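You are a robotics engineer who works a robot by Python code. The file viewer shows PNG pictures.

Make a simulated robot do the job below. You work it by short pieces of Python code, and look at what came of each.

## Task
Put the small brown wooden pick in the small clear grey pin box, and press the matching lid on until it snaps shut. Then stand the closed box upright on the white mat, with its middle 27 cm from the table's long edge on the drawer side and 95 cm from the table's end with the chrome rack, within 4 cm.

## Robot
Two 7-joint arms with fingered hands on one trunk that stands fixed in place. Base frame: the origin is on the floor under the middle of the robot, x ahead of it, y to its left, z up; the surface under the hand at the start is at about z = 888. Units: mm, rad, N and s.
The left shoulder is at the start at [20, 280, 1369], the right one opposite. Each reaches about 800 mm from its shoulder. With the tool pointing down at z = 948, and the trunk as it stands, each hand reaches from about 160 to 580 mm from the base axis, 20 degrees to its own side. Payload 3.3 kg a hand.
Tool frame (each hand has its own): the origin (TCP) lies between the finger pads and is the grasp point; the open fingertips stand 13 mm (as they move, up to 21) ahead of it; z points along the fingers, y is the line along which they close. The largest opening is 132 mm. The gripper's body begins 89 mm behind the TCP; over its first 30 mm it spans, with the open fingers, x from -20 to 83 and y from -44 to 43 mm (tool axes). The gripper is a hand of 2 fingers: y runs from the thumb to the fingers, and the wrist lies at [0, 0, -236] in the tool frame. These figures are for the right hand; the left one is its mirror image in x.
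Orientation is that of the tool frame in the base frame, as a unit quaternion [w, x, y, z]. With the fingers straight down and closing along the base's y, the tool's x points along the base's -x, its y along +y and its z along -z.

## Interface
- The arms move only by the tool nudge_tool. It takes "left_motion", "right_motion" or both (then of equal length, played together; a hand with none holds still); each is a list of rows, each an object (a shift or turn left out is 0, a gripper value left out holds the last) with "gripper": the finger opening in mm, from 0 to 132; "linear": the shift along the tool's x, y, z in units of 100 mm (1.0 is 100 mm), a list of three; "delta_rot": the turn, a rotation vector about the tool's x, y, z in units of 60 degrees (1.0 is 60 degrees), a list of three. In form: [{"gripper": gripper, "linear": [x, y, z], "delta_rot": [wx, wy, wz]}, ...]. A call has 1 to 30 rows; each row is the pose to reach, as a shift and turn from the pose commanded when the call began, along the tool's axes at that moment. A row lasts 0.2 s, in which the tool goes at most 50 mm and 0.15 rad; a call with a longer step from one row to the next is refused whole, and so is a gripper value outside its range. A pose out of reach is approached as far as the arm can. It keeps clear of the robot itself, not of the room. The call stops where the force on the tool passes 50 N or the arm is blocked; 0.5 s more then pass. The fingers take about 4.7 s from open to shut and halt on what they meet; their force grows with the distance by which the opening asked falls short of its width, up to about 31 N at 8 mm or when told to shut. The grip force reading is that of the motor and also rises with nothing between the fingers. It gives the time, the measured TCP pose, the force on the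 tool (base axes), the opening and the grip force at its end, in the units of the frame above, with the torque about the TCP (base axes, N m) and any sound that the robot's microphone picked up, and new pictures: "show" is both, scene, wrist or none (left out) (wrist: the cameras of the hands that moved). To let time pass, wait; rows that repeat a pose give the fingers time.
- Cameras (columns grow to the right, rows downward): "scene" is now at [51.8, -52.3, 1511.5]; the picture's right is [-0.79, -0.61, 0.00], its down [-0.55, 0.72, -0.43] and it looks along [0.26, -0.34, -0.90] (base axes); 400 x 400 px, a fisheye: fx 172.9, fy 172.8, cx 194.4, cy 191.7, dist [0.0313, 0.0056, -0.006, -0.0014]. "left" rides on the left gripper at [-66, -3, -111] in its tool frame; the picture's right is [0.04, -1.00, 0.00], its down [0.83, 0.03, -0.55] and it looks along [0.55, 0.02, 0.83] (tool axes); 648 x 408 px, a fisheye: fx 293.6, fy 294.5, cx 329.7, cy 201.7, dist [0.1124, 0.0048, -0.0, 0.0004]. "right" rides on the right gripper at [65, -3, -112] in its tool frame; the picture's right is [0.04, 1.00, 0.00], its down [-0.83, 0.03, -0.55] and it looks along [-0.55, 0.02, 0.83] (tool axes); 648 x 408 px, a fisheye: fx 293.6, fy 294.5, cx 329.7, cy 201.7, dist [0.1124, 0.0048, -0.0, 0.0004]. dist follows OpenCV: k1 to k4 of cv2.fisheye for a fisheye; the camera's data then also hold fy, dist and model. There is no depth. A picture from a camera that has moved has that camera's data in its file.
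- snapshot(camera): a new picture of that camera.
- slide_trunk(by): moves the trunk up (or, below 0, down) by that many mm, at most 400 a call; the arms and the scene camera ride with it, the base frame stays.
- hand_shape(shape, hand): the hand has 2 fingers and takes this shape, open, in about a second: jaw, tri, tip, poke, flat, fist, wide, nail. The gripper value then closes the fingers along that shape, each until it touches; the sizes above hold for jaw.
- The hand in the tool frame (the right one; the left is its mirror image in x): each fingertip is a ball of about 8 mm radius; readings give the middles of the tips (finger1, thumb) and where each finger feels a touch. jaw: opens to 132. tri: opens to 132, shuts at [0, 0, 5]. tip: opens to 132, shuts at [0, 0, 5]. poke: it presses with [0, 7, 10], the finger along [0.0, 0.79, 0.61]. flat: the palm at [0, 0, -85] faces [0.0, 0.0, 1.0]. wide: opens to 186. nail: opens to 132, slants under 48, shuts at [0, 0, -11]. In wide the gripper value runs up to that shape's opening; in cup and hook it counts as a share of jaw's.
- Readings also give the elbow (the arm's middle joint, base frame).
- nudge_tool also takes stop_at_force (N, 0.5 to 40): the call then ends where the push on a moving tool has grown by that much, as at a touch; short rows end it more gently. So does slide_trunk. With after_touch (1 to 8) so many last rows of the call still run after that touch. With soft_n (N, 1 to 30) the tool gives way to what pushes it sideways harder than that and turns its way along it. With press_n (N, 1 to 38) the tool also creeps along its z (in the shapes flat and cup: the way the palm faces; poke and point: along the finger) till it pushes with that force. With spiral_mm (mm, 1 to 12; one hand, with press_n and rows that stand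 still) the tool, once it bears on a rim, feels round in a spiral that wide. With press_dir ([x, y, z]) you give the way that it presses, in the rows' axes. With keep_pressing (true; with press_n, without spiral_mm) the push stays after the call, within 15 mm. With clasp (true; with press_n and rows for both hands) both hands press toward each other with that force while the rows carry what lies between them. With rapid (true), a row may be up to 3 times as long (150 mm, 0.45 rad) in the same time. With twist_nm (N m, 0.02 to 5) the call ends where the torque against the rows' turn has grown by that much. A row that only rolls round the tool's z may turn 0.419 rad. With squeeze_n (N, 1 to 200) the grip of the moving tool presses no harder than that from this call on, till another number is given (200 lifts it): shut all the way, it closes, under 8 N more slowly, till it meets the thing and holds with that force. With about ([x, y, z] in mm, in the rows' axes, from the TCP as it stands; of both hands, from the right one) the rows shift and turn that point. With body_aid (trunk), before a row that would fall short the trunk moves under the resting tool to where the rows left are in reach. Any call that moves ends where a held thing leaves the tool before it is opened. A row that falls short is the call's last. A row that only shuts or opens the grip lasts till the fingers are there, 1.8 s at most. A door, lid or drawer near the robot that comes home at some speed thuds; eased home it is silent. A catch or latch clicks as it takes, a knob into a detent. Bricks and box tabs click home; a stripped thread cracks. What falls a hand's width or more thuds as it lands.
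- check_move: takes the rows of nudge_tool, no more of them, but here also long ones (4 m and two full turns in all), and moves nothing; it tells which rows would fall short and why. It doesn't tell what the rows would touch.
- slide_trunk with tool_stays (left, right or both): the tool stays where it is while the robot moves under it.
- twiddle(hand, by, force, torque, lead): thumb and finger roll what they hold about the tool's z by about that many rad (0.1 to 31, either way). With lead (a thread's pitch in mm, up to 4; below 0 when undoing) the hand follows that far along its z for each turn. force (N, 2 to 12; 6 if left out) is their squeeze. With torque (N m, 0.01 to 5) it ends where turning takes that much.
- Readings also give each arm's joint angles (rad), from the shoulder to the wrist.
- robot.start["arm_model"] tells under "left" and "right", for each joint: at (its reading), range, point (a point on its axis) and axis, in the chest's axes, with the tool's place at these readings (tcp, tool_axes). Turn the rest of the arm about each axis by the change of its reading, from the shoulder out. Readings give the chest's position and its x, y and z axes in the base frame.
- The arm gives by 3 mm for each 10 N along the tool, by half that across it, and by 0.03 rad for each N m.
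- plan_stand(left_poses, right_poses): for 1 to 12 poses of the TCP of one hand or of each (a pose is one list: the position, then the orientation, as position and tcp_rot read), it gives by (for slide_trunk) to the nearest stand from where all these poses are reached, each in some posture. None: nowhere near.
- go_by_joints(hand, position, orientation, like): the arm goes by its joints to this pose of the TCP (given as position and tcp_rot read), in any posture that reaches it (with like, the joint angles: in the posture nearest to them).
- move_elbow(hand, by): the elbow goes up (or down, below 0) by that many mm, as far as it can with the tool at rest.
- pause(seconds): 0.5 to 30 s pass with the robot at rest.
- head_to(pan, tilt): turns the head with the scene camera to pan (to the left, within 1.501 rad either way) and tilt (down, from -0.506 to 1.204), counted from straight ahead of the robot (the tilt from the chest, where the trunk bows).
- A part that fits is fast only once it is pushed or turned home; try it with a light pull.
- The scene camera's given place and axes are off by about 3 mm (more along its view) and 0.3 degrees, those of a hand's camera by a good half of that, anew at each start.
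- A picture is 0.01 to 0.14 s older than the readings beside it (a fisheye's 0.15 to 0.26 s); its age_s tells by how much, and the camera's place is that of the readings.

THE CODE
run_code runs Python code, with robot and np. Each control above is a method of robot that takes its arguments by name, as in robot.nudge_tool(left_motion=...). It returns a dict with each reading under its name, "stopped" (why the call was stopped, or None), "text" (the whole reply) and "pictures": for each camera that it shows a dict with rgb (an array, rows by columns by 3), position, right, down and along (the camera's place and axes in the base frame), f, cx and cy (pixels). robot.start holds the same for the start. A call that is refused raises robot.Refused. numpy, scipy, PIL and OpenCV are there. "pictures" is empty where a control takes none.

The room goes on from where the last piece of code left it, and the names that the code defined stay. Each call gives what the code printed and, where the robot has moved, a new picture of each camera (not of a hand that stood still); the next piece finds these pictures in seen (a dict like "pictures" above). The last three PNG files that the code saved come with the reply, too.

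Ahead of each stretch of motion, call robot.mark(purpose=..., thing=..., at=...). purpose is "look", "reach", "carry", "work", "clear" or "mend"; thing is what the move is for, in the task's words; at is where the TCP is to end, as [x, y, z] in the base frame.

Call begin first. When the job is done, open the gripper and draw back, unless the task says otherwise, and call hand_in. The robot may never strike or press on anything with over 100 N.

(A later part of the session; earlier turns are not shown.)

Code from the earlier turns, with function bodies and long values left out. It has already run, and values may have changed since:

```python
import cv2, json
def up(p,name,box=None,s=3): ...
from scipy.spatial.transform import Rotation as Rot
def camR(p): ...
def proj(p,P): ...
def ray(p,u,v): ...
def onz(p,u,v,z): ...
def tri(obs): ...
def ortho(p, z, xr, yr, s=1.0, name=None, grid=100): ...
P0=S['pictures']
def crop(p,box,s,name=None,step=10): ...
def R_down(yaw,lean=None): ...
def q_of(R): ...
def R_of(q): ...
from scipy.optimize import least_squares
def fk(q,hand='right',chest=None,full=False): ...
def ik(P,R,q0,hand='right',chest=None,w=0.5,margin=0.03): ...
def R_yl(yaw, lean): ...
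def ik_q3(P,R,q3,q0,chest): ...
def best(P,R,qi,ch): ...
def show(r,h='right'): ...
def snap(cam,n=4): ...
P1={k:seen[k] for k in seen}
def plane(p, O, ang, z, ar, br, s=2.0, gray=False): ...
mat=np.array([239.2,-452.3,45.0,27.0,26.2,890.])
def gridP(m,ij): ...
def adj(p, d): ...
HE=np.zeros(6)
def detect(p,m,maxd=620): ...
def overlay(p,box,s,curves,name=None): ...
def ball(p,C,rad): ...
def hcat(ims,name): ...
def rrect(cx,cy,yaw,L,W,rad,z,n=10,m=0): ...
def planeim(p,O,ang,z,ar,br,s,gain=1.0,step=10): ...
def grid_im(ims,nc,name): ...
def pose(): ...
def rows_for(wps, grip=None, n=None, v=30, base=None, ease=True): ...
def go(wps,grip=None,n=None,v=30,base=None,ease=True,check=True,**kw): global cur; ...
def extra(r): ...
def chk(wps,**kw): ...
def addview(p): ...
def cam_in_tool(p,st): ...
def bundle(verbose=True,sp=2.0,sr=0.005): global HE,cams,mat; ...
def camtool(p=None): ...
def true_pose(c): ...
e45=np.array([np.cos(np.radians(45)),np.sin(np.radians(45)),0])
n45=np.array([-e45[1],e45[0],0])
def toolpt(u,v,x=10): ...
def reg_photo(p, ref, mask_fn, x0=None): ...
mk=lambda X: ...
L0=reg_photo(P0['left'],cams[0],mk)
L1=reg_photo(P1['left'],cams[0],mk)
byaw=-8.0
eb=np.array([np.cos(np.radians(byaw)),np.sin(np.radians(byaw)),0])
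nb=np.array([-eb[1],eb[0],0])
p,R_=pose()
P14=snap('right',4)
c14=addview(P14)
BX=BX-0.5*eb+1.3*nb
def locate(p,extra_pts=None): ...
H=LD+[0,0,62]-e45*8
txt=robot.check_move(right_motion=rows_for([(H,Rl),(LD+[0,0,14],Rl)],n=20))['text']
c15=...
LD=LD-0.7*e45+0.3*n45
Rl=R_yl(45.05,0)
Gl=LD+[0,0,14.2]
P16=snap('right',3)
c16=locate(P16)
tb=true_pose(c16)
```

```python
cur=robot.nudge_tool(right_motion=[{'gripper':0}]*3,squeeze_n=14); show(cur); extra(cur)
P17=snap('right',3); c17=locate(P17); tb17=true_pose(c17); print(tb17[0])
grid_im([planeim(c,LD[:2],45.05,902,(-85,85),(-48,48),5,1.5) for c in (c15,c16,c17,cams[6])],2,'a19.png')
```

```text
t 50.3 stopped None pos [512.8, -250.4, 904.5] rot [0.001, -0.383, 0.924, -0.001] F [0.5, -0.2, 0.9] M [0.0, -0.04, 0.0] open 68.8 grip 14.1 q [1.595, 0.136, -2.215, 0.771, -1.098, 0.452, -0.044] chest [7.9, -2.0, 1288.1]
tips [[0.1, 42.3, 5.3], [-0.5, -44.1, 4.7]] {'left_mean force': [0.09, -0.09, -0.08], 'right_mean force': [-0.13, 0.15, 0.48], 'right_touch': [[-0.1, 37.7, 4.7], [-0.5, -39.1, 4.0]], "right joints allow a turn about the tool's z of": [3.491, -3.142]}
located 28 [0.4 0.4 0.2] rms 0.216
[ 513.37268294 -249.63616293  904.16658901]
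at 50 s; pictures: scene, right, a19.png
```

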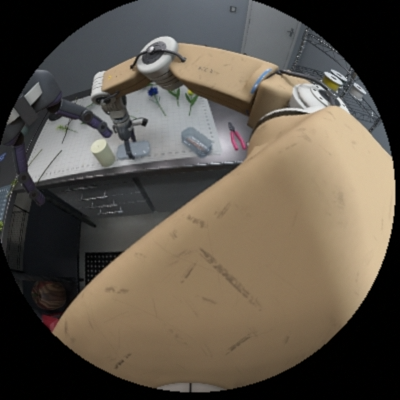

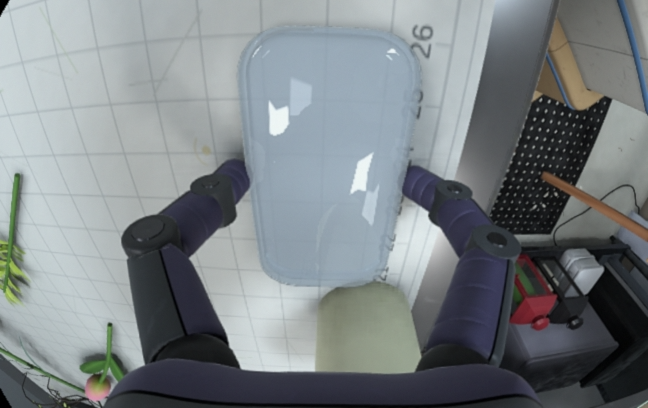

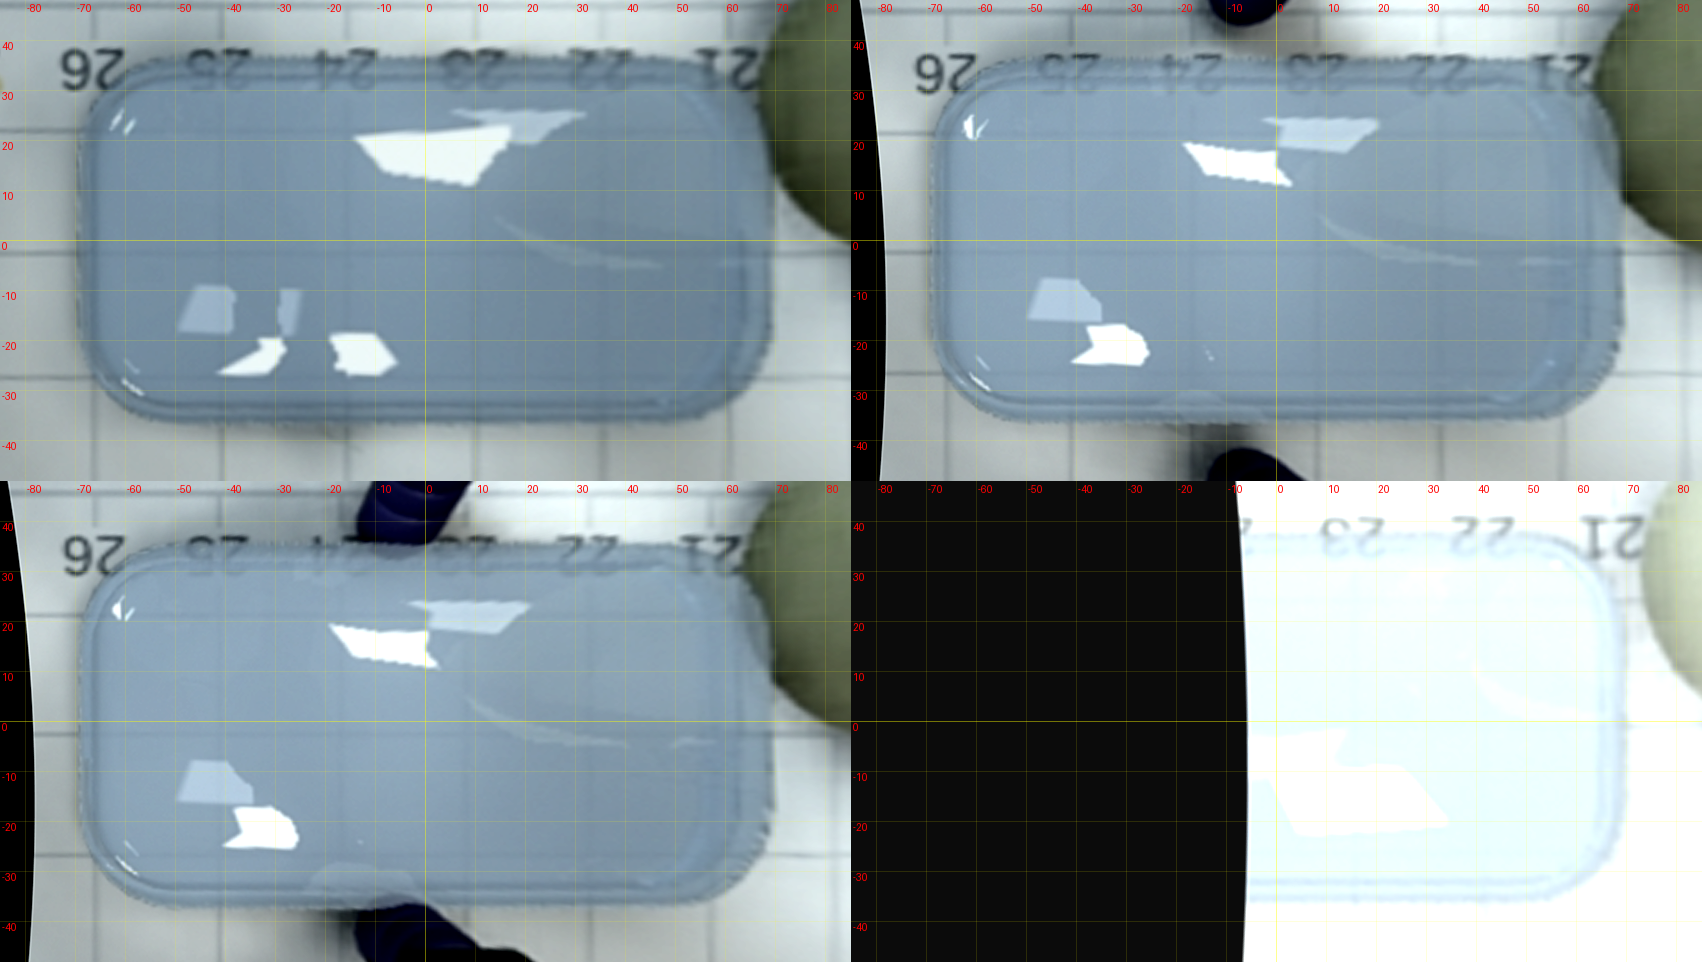

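```python
Lc=LD+0.1*e45-0.7*n45; Lc[2]=902
lid_t=tb17[1].inv().apply(Lc-tb17[0]); lid_R=tb17[1].inv()*Rot.from_euler('z',45.4,degrees=True); print(lid_t)
def tool_for_lid(top,yaw):
    R_=Rot.from_euler('z',yaw,degrees=True)*lid_R.inv(); return np.array(top)-R_.apply(lid_t),R_
Hb,Rh=tool_for_lid(BX+[0,0,14+12],byaw); print(Hb)
robot.mark(purpose='carry',thing='matching lid',at=(Hb-[0,0,20]).round(1).tolist())
p,R_=tb17
W=[(p+[0,0,30]-2*e45,R_),(p+[0,0,78]-45*e45,R_yl(38,0)),(Hb+[25,22,22],R_yl(-3,0)),(Hb,Rh)]
go(W,n=24,base=tb17)
P18=snap('right',4); c18=locate(P18); tb=true_pose(c18); print(tb[0],Hb-tb[0],(Rh*tb[1].inv()).as_rotvec())
hcat([crop(P17,(220,10,440,300),3.5),crop(P18,(220,10,440,300),3.5)],'a20.png')
```

```text
[-1.3565117  -1.02932337  2.16545339]
[ 320.09672777 -415.1261674   968.16658901]
t 56.0 stopped None pos [319.6, -415.2, 968.9] rot [0.0, 0.071, 0.998, 0.0] F [0.6, -0.1, 0.2] M [0.0, 0.02, 0.01] open 68.7 grip 13.8 q [2.012, 1.11, -2.204, 2.016, -1.272, 0.063, 1.0] chest [6.7, -3.5, 1286.2]
tips [[0.1, 42.3, 5.3], [-0.5, -44.1, 4.7]] {'right_touch': [[-0.1, 36.4, 5.4], [-0.2, -38.8, 5.1]], "right joints allow a turn about the tool's z of": [1.92, -4.014]}
located 52 [-0.5 -1.3 -0.6] rms 0.174
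[ 319.77813508 -416.64038822  968.18525829] [ 0.31859269  1.51422082 -0.01866928] [ 0.00056902  0.0007266  -0.00366984]
at 56 s; pictures: scene, right, a20.png
```

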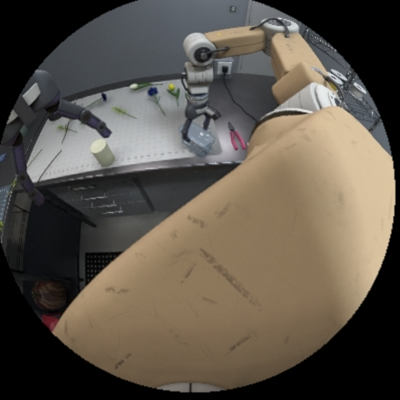

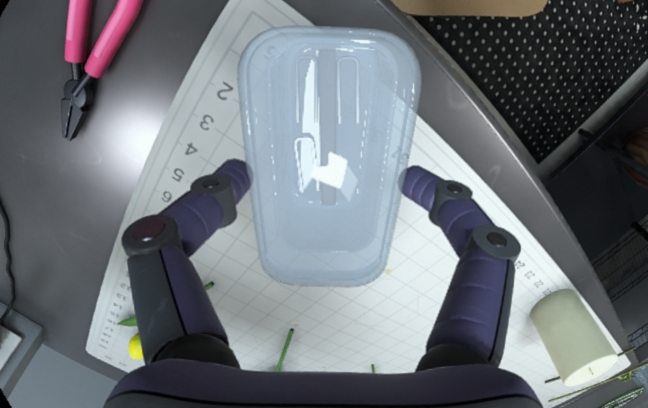

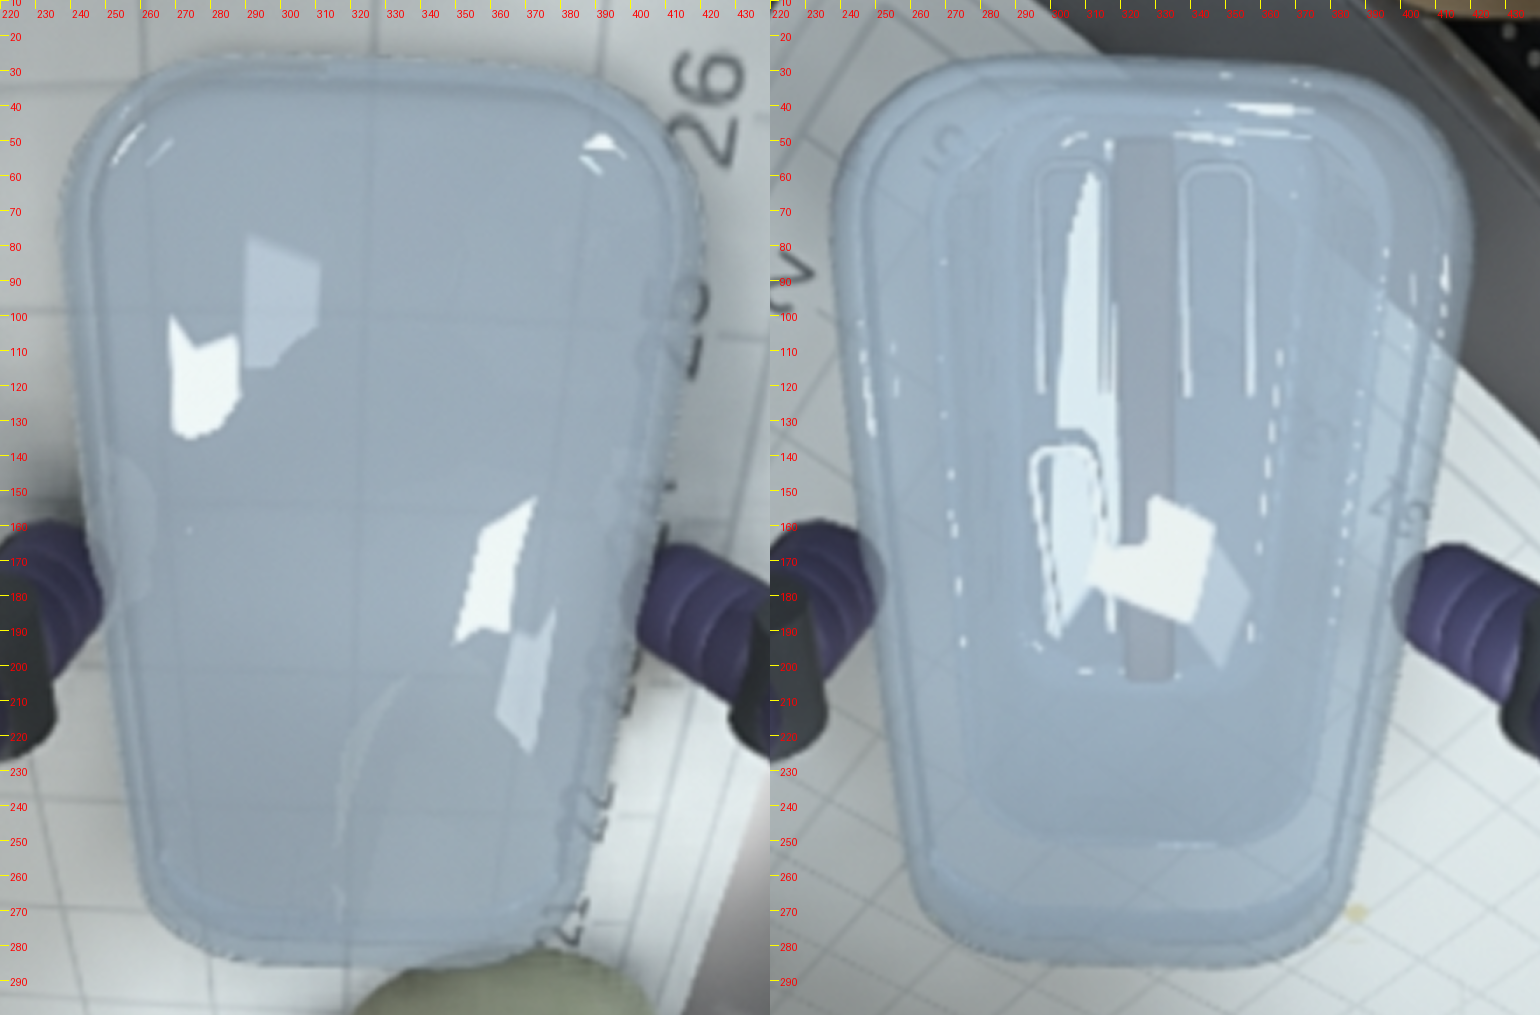

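```python
def enh(c,g=6,sg=6):
    q=dict(c); a=c['rgb'].astype(np.float32); q['rgb']=np.clip(128+g*(cv2.GaussianBlur(a,(0,0),0.6)-cv2.GaussianBlur(a,(0,0),sg)),0,255).astype(np.uint8); return q
ltop=tb[0]+tb[1].apply(lid_t); print(ltop,(ltop-BX)@eb,(ltop-BX)@nb)
grid_im([planeim(enh(c18),BX[:2],byaw,z,(-80,80),(-45,45),6) for z in (940,ltop[2])],1,'a21.png')
```

```text
[ 320.97323204 -417.85414343  966.02022699] -0.09921567857050743 -1.539872560755719
at 56 s; pictures: a21.png
```

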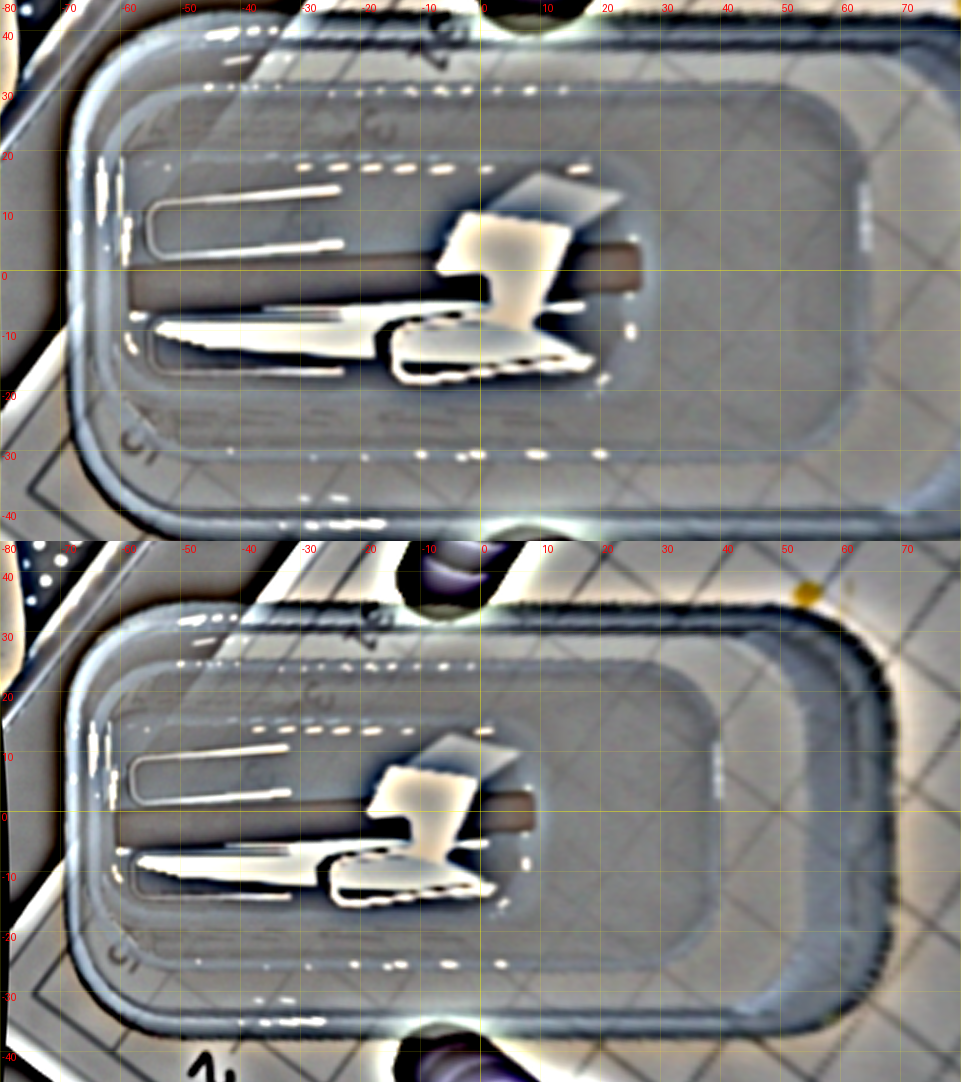

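```python
BX=BX+0.3*eb-0.2*nb
H2,Rh=tool_for_lid(BX+[0,0,14+1.5],byaw)
go([(H2,Rh)],n=3,base=tb,stop_at_force=3)
P19=snap('right',4); c19=locate(P19); tb=true_pose(c19); print(tb[0],H2-tb[0],(Rh*tb[1].inv()).as_rotvec())
ltop=tb[0]+tb[1].apply(lid_t); print(ltop,(ltop-BX)@eb,(ltop-BX)@nb)
grid_im([planeim(enh(c19),BX[:2],byaw,z,(-80,80),(-45,45),6) for z in (940,ltop[2])],1,'a22.png')
```

```text
t 57.1 stopped None pos [321.1, -413.9, 958.0] rot [0.0, 0.076, 0.997, 0.001] F [0.9, -0.4, -0.3] M [-0.01, -0.02, -0.01] open 68.7 grip 13.8 q [1.976, 1.103, -2.208, 2.0, -1.244, 0.044, 1.002] chest [6.7, -3.5, 1286.1]
tips [[0.1, 42.3, 5.3], [-0.5, -44.1, 4.7]] {'right_touch': [[0.3, 36.1, 4.8], [0.1, -38.7, 4.9]], "right joints allow a turn about the tool's z of": [1.92, -4.014]}
located 47 [ 0.8 -0.5  0.4] rms 0.174
[ 321.73453572 -415.45430053  958.58211342] [-1.36856215  0.08832759 -0.91552441] [-0.000552   -0.00083694  0.00491727]
[ 322.91578973 -416.67582944  956.4138595 ] 1.3604475634315316 0.09732593529274024
at 57 s; pictures: scene, right, a22.png
```

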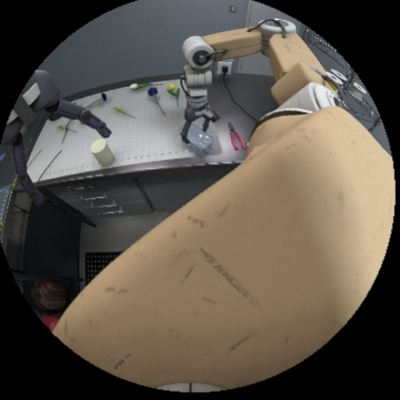

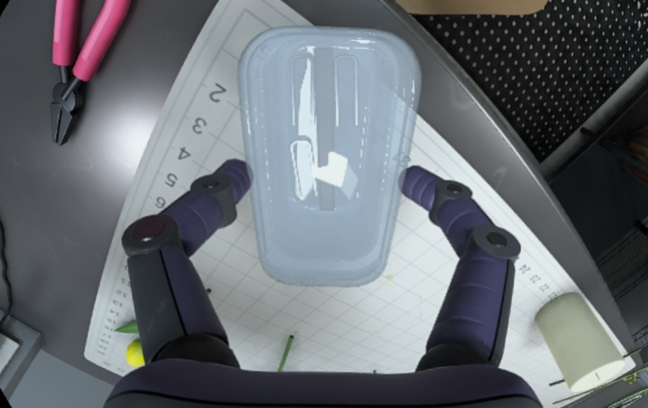

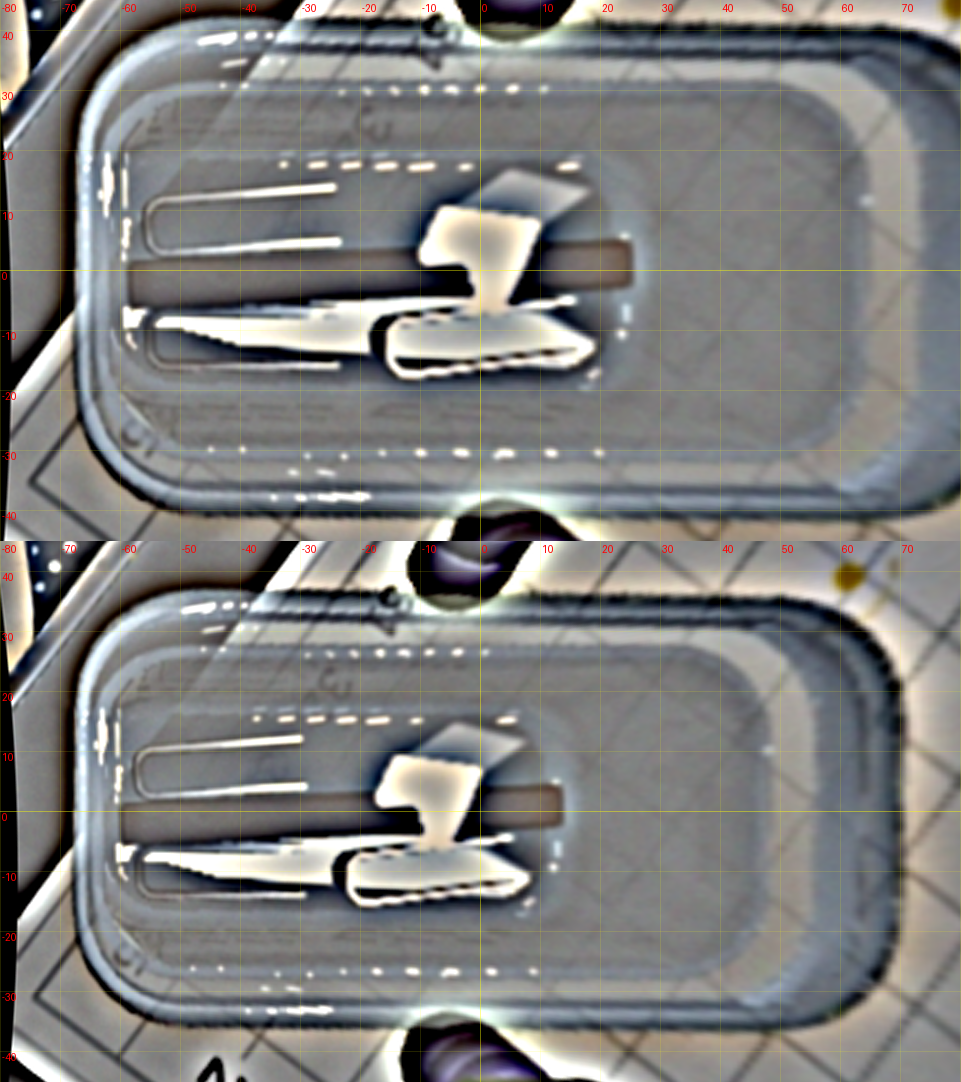

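```python
H3,Rh=tool_for_lid(BX+[0,0,14],byaw+0.15); H4,_=tool_for_lid(BX+[0,0,2],byaw+0.15)
go([(H3,Rh),(H4,Rh)],n=8,base=tb,ease=False,stop_at_force=4)
P20=snap('right',4); c20=locate(P20); tb=true_pose(c20); print(tb[0],(Rh*tb[1].inv()).as_rotvec())
ltop=tb[0]+tb[1].apply(lid_t); print(ltop,(ltop-BX)@eb,(ltop-BX)@nb)
grid_im([planeim(enh(c20),BX[:2],byaw,z,(-80,80),(-45,45),6) for z in (940,ltop[2])],1,'a23.png')
```

```text
t 59.1 stopped stopped in row 8 (right hand): the force on the tool changed by as much as was asked; the commanded pose now lies on the row's line, as far along as the tool got pos [319.6, -414.0, 947.8] rot [0.0, 0.072, 0.997, 0.0] F [-0.5, -0.8, 2.2] M [-0.06, 0.03, 0.05] open 68.7 grip 13.7 q [1.944, 1.101, -2.211, 1.995, -1.222, 0.021, 0.988] chest [6.6, -3.4, 1286.1]
tips [[0.1, 42.3, 5.3], [-0.5, -44.1, 4.7]] {'right_touch': [[-0.4, 35.8, 5.6], [-0.3, -39.0, 5.0]], "right joints allow a turn about the tool's z of": [1.92, -4.014], 'stopped in row 8 (right hand)': "the force on the tool changed by as much as was asked; the commanded pose now lies on the row's line, as far along as the tool got"}
located 41 [ 1.  -1.4 -0.3] rms 0.17099999999999999
[ 320.36948885 -416.02069126  948.23557069] [-0.00088925 -0.00181197 -0.00137033]
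[ 321.55946595 -417.23091139  946.06574565] 0.09457590743974104 -0.6411177797556
at 59 s; pictures: scene, right, a23.png
```

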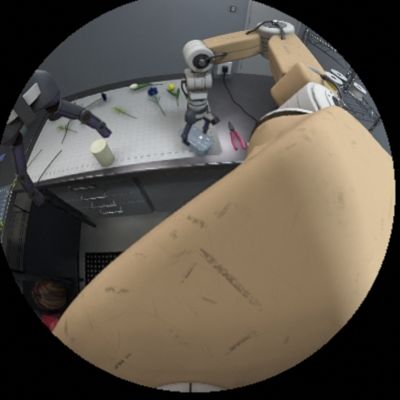

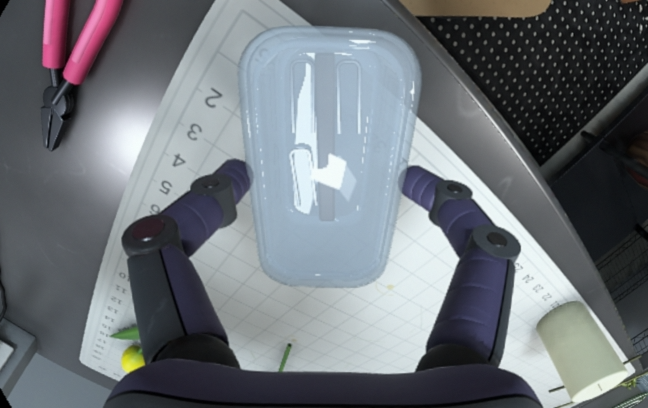

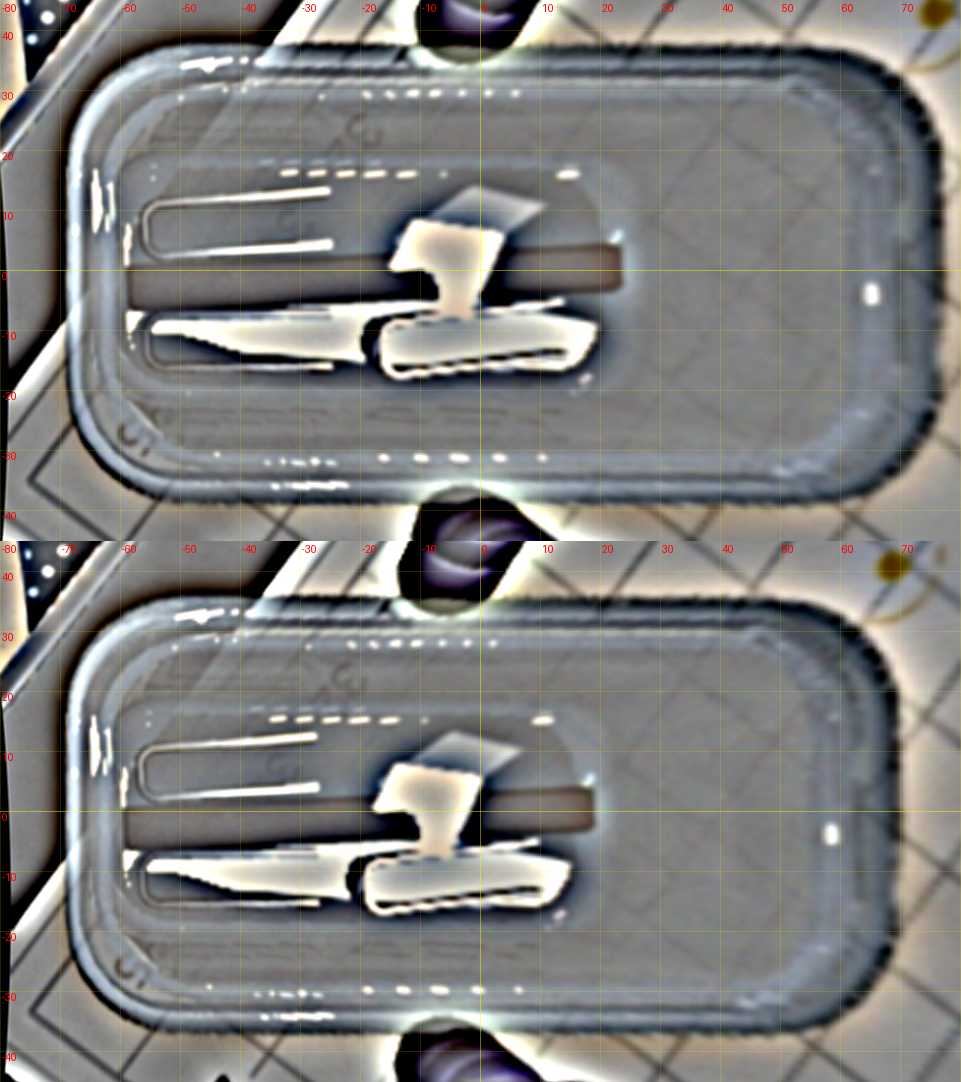

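```python
robot.mark(purpose='work',thing='matching lid',at=[320,-415,944])
cur=robot.nudge_tool(right_motion=[{'gripper':0}]*9,squeeze_n=30,press_n=25); print(cur['text'])
P21=snap('right',4); c21=locate(P21); tb=true_pose(c21); print(tb[0])
grid_im([planeim(enh(c),BX[:2],byaw,946,(-80,80),(-45,45),6) for c in (c20,c21)],1,'a24.png')
```

```text
t: 61.0
left_position: [281.7, -40.7, 1244.2]
left_tcp_rot: [0.0, 0.002, 1.0, 0.001]
left_force: [-0.1, 0.3, 0.2]
left_mean force: [0.2, 0.15, 0.14]
left_moment: [-0.02, 0.02, 0.03]
left_opening: 131.7
left_finger_force: 0.0
left_shape: jaw
left_fingertips: [[0.0, 74.0, 6.2], [0.4, -75.9, 4.9]]
left_joint angles: [2.752, -0.3, -2.035, 1.403, -0.702, 1.215, -1.126]
left_elbow: [136.5, 167.8, 1525.1]
right_position: [319.2, -413.4, 944.2]
right_tcp_rot: [0.001, 0.072, 0.997, -0.001]
right_force: [-5.5, -2.9, 24.5]
right_mean force: [-3.32, -2.64, 19.74]
right_moment: [-0.16, 0.07, -0.01]
right_opening: 66.4
right_finger_force: 30.0
right_shape: jaw
right_fingertips: [[0.2, 40.9, 3.7], [-0.5, -42.8, 4.0]]
right_touch: [[-0.4, 36.7, 4.1], [-0.4, -38.4, 4.0]]
right_joint angles: [1.923, 1.094, -2.211, 1.976, -1.208, 0.014, 0.977]
right_elbow: [170.7, -529.0, 1316.5]
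right joints allow a turn about the tool's z of: [1.92, -4.014]
trunk travel left (down, up): [-559.0, 201.0]
chest position: [2.5, -0.2, 1285.8]
chest axes: [[1.0, 0.0, -0.0099], [0.0, 1.0, 0.001], [0.0099, -0.001, 1.0]]
head pan, tilt: [-0.918, 1.119]
heard: snap
located 39 [ 1.  -1.   0.3] rms 0.147
[ 320.477009   -415.71930458  944.15819153]
at 61 s; pictures: scene, right, a24.png
```

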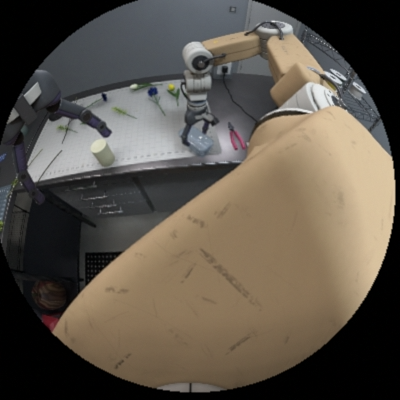

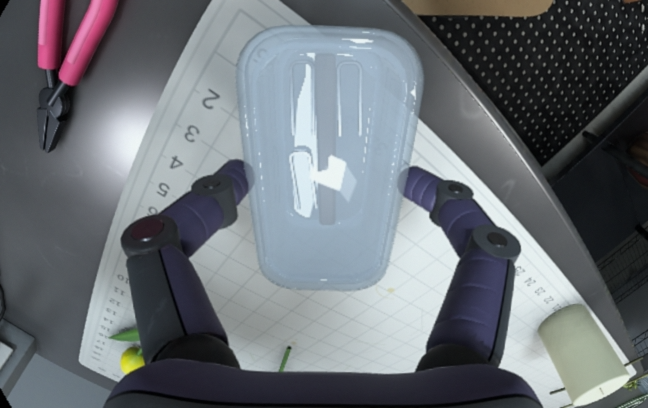

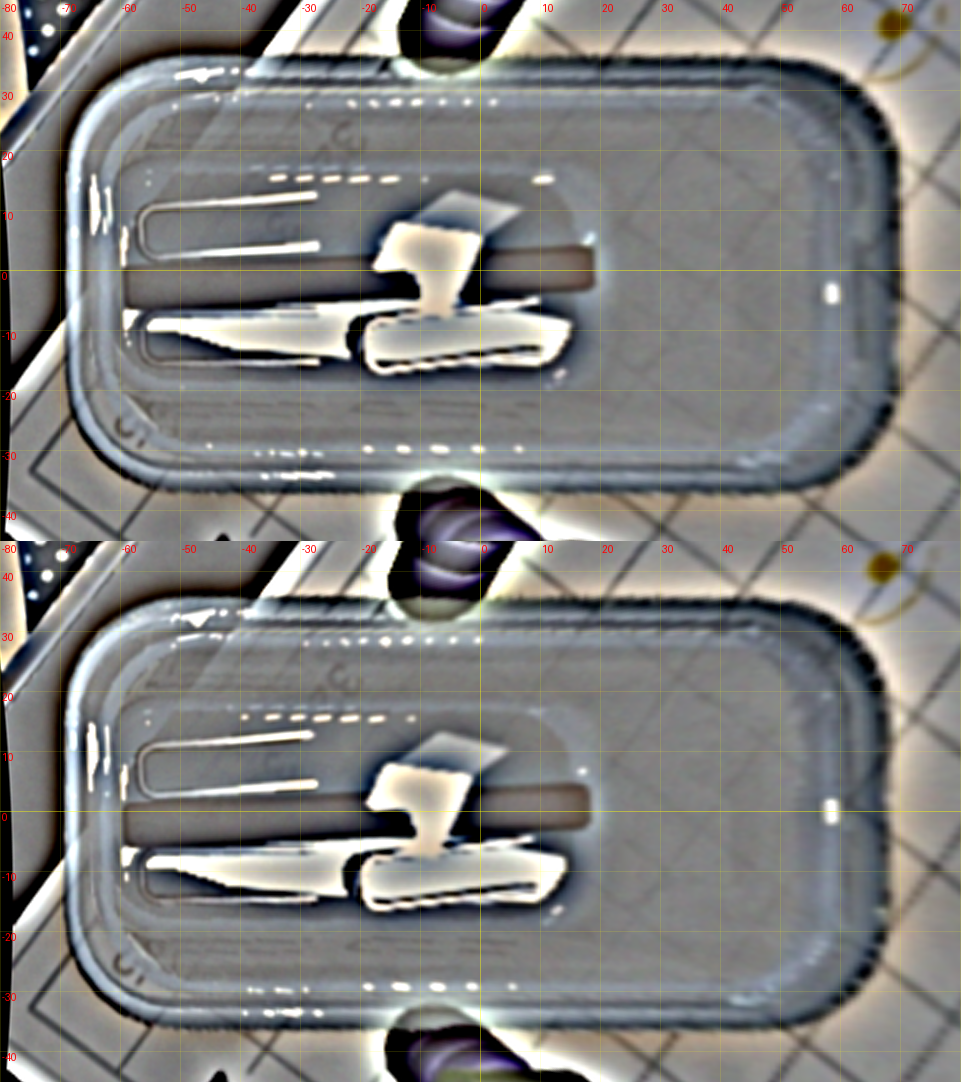

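```python
robot.mark(purpose='carry',thing='closed pin box',at=[527,-452,945])
p,R_=pose()
go([(p+[0,0,22],R_)],n=4,squeeze_n=20)
P22=snap('right',4); c22=locate(P22); tb=true_pose(c22); print(tb[0])
hcat([crop(P21,(220,10,440,300),3),crop(P22,(220,10,440,300),3)],'a25.png')
PL=snap('left',4); PS=snap('scene',4)
hcat([crop(PL,(510,0,648,130),6),crop(PS,(160,100,240,180),9)],'b25.png')
```

```text
t 62.1 stopped None pos [318.9, -414.4, 956.9] rot [0.0, 0.072, 0.997, 0.001] F [-0.6, 0.2, -0.5] M [-0.01, 0.01, 0.0] open 67.4 grip 20.2 q [1.96, 1.112, -2.192, 2.004, -1.251, 0.037, 0.99] chest [4.9, -2.7, 1286.9]
tips [[0.2, 42.2, 5.0], [-0.5, -42.8, 4.0]] {'right_touch': [[0.3, 37.1, 5.2], [0.4, -37.2, 4.5]], "right joints allow a turn about the tool's z of": [1.92, -4.014]}
located 46 [ 1.7 -1.3 -1.7] rms 0.18
[ 321.15590838 -415.42586138  954.83744656]
at 62 s; pictures: scene, right, a25.png, b25.png
```

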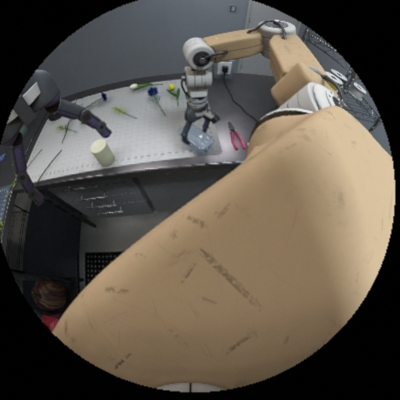

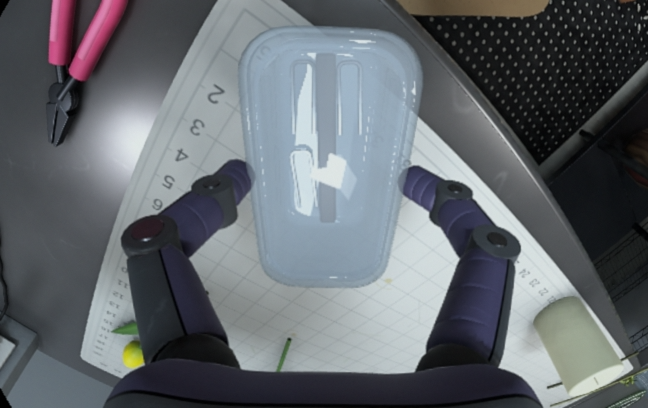

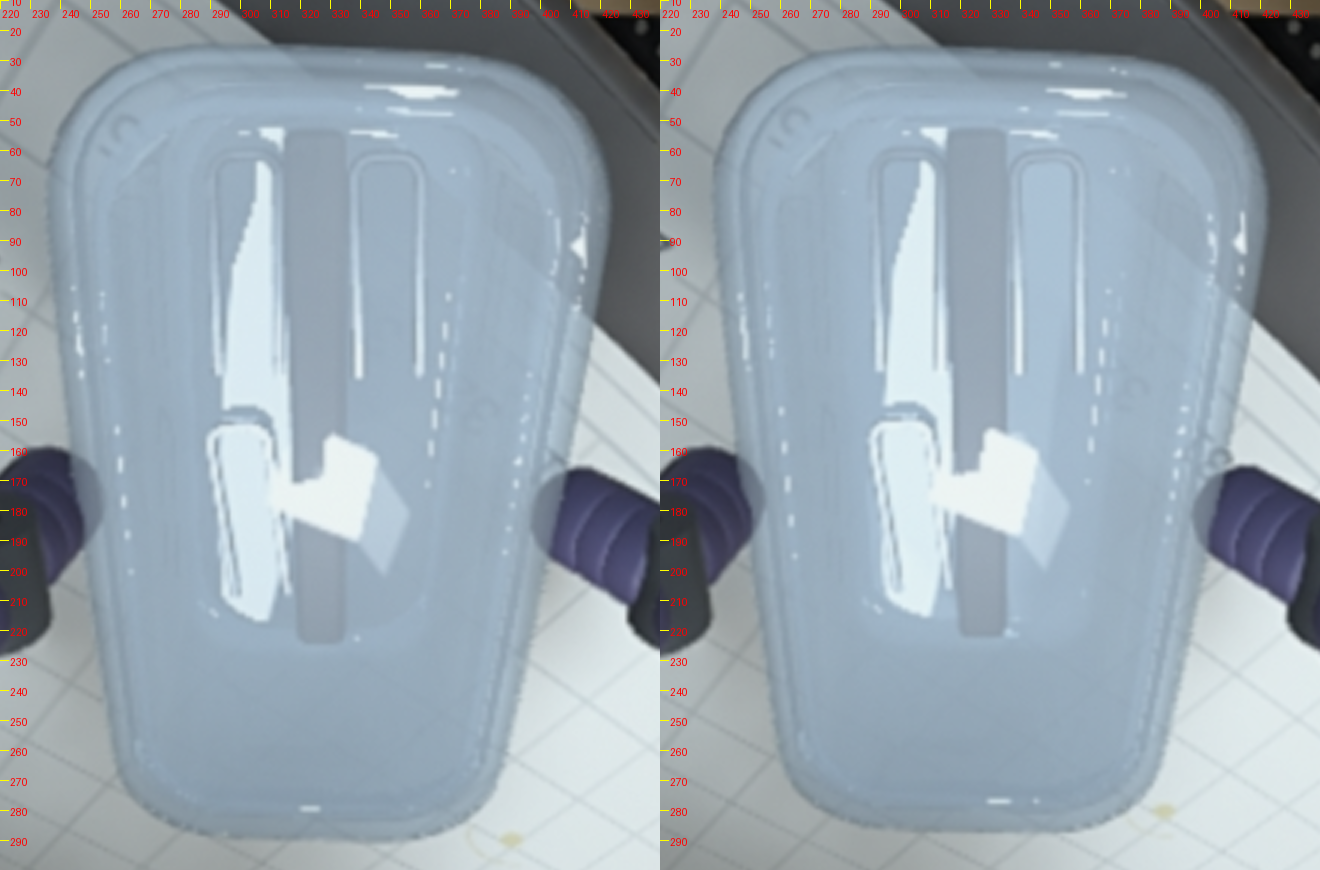

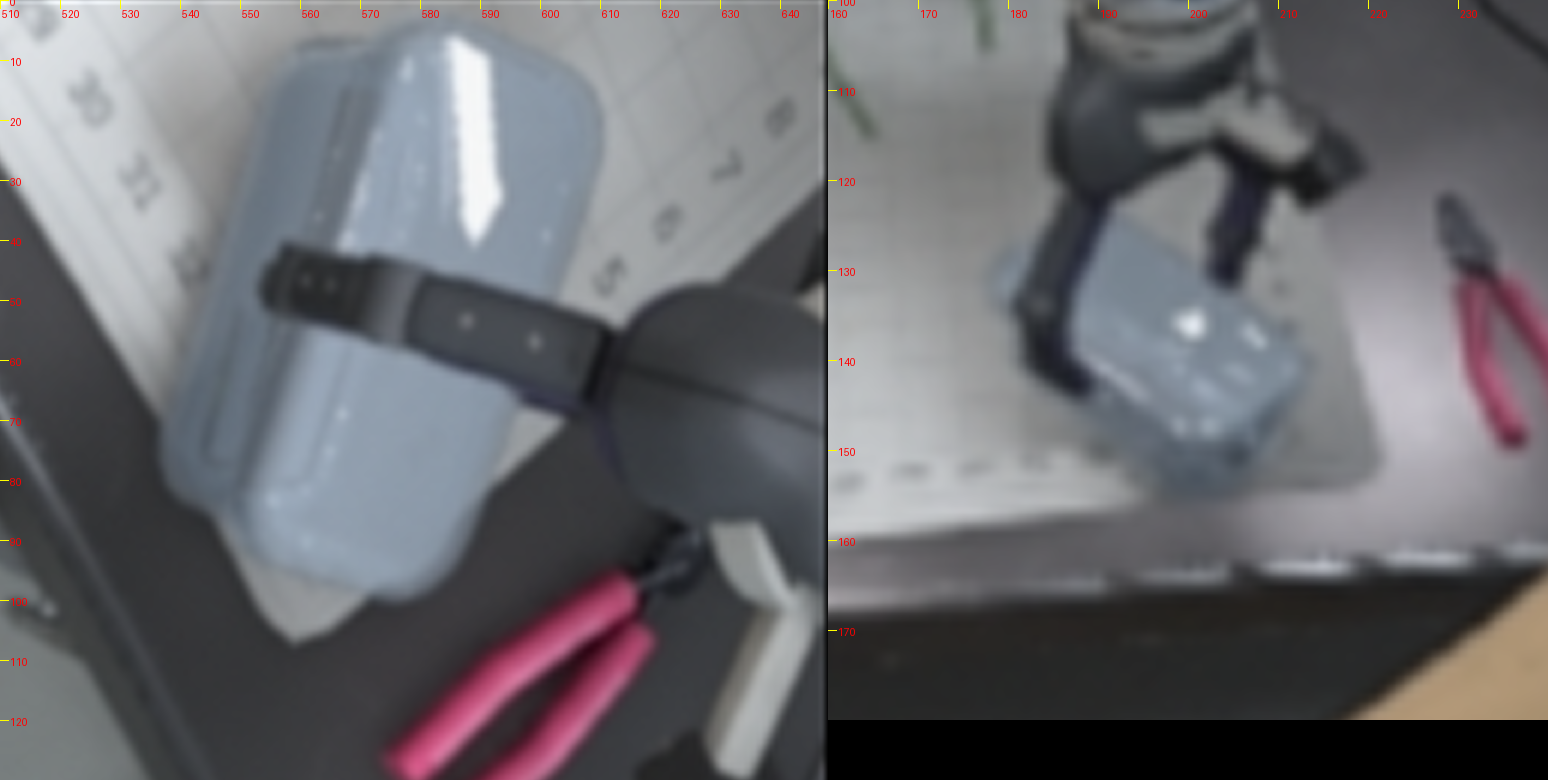

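```python
O=mat[:2]; ang=mat[2]; em=np.array([np.cos(np.radians(ang)),np.sin(np.radians(ang))]); nm=np.array([-em[1],em[0]])
grid_im([planeim(c,O,ang,887,ar,(0,100),4,1.3) for c,ar in ((c14,(-60,140)),(cams[1],(100,300)),(c15,(260,460)),(cams[2],(400,600)))],2,'a26.png')
def g2(c):
    q=dict(c); q['rgb']=np.clip((c['rgb'].astype(float)-35)*2.3,0,255).astype(np.uint8); return q
grid_im([planeim(g2(c),O,ang,887,(-820,-620),(-150,110),2.2,1,20) for c in (P0['left'],P1['left'],PL,L0,L1)],3,'b26.png')
planeim(cams[0],O,ang,889,(20,400),(-330,-80),3,1,20).save('c26.png')
X,res=tri([(cams[0],266.6,231.4),(c18,291.5,328.3),(cams[1],257,266)]); print(X,res,(X[:2]-O)@em,(X[:2]-O)@nm)
```

```text
[ 556.0595959  -485.80250266  888.13961043] [array([-0.1, -0.1]), array([ 0.3, -0.1]), array([-0.1,  0.2])] 202.04552820824784 -247.31615896164612
at 62 s; pictures: a26.png, b26.png, c26.png
```

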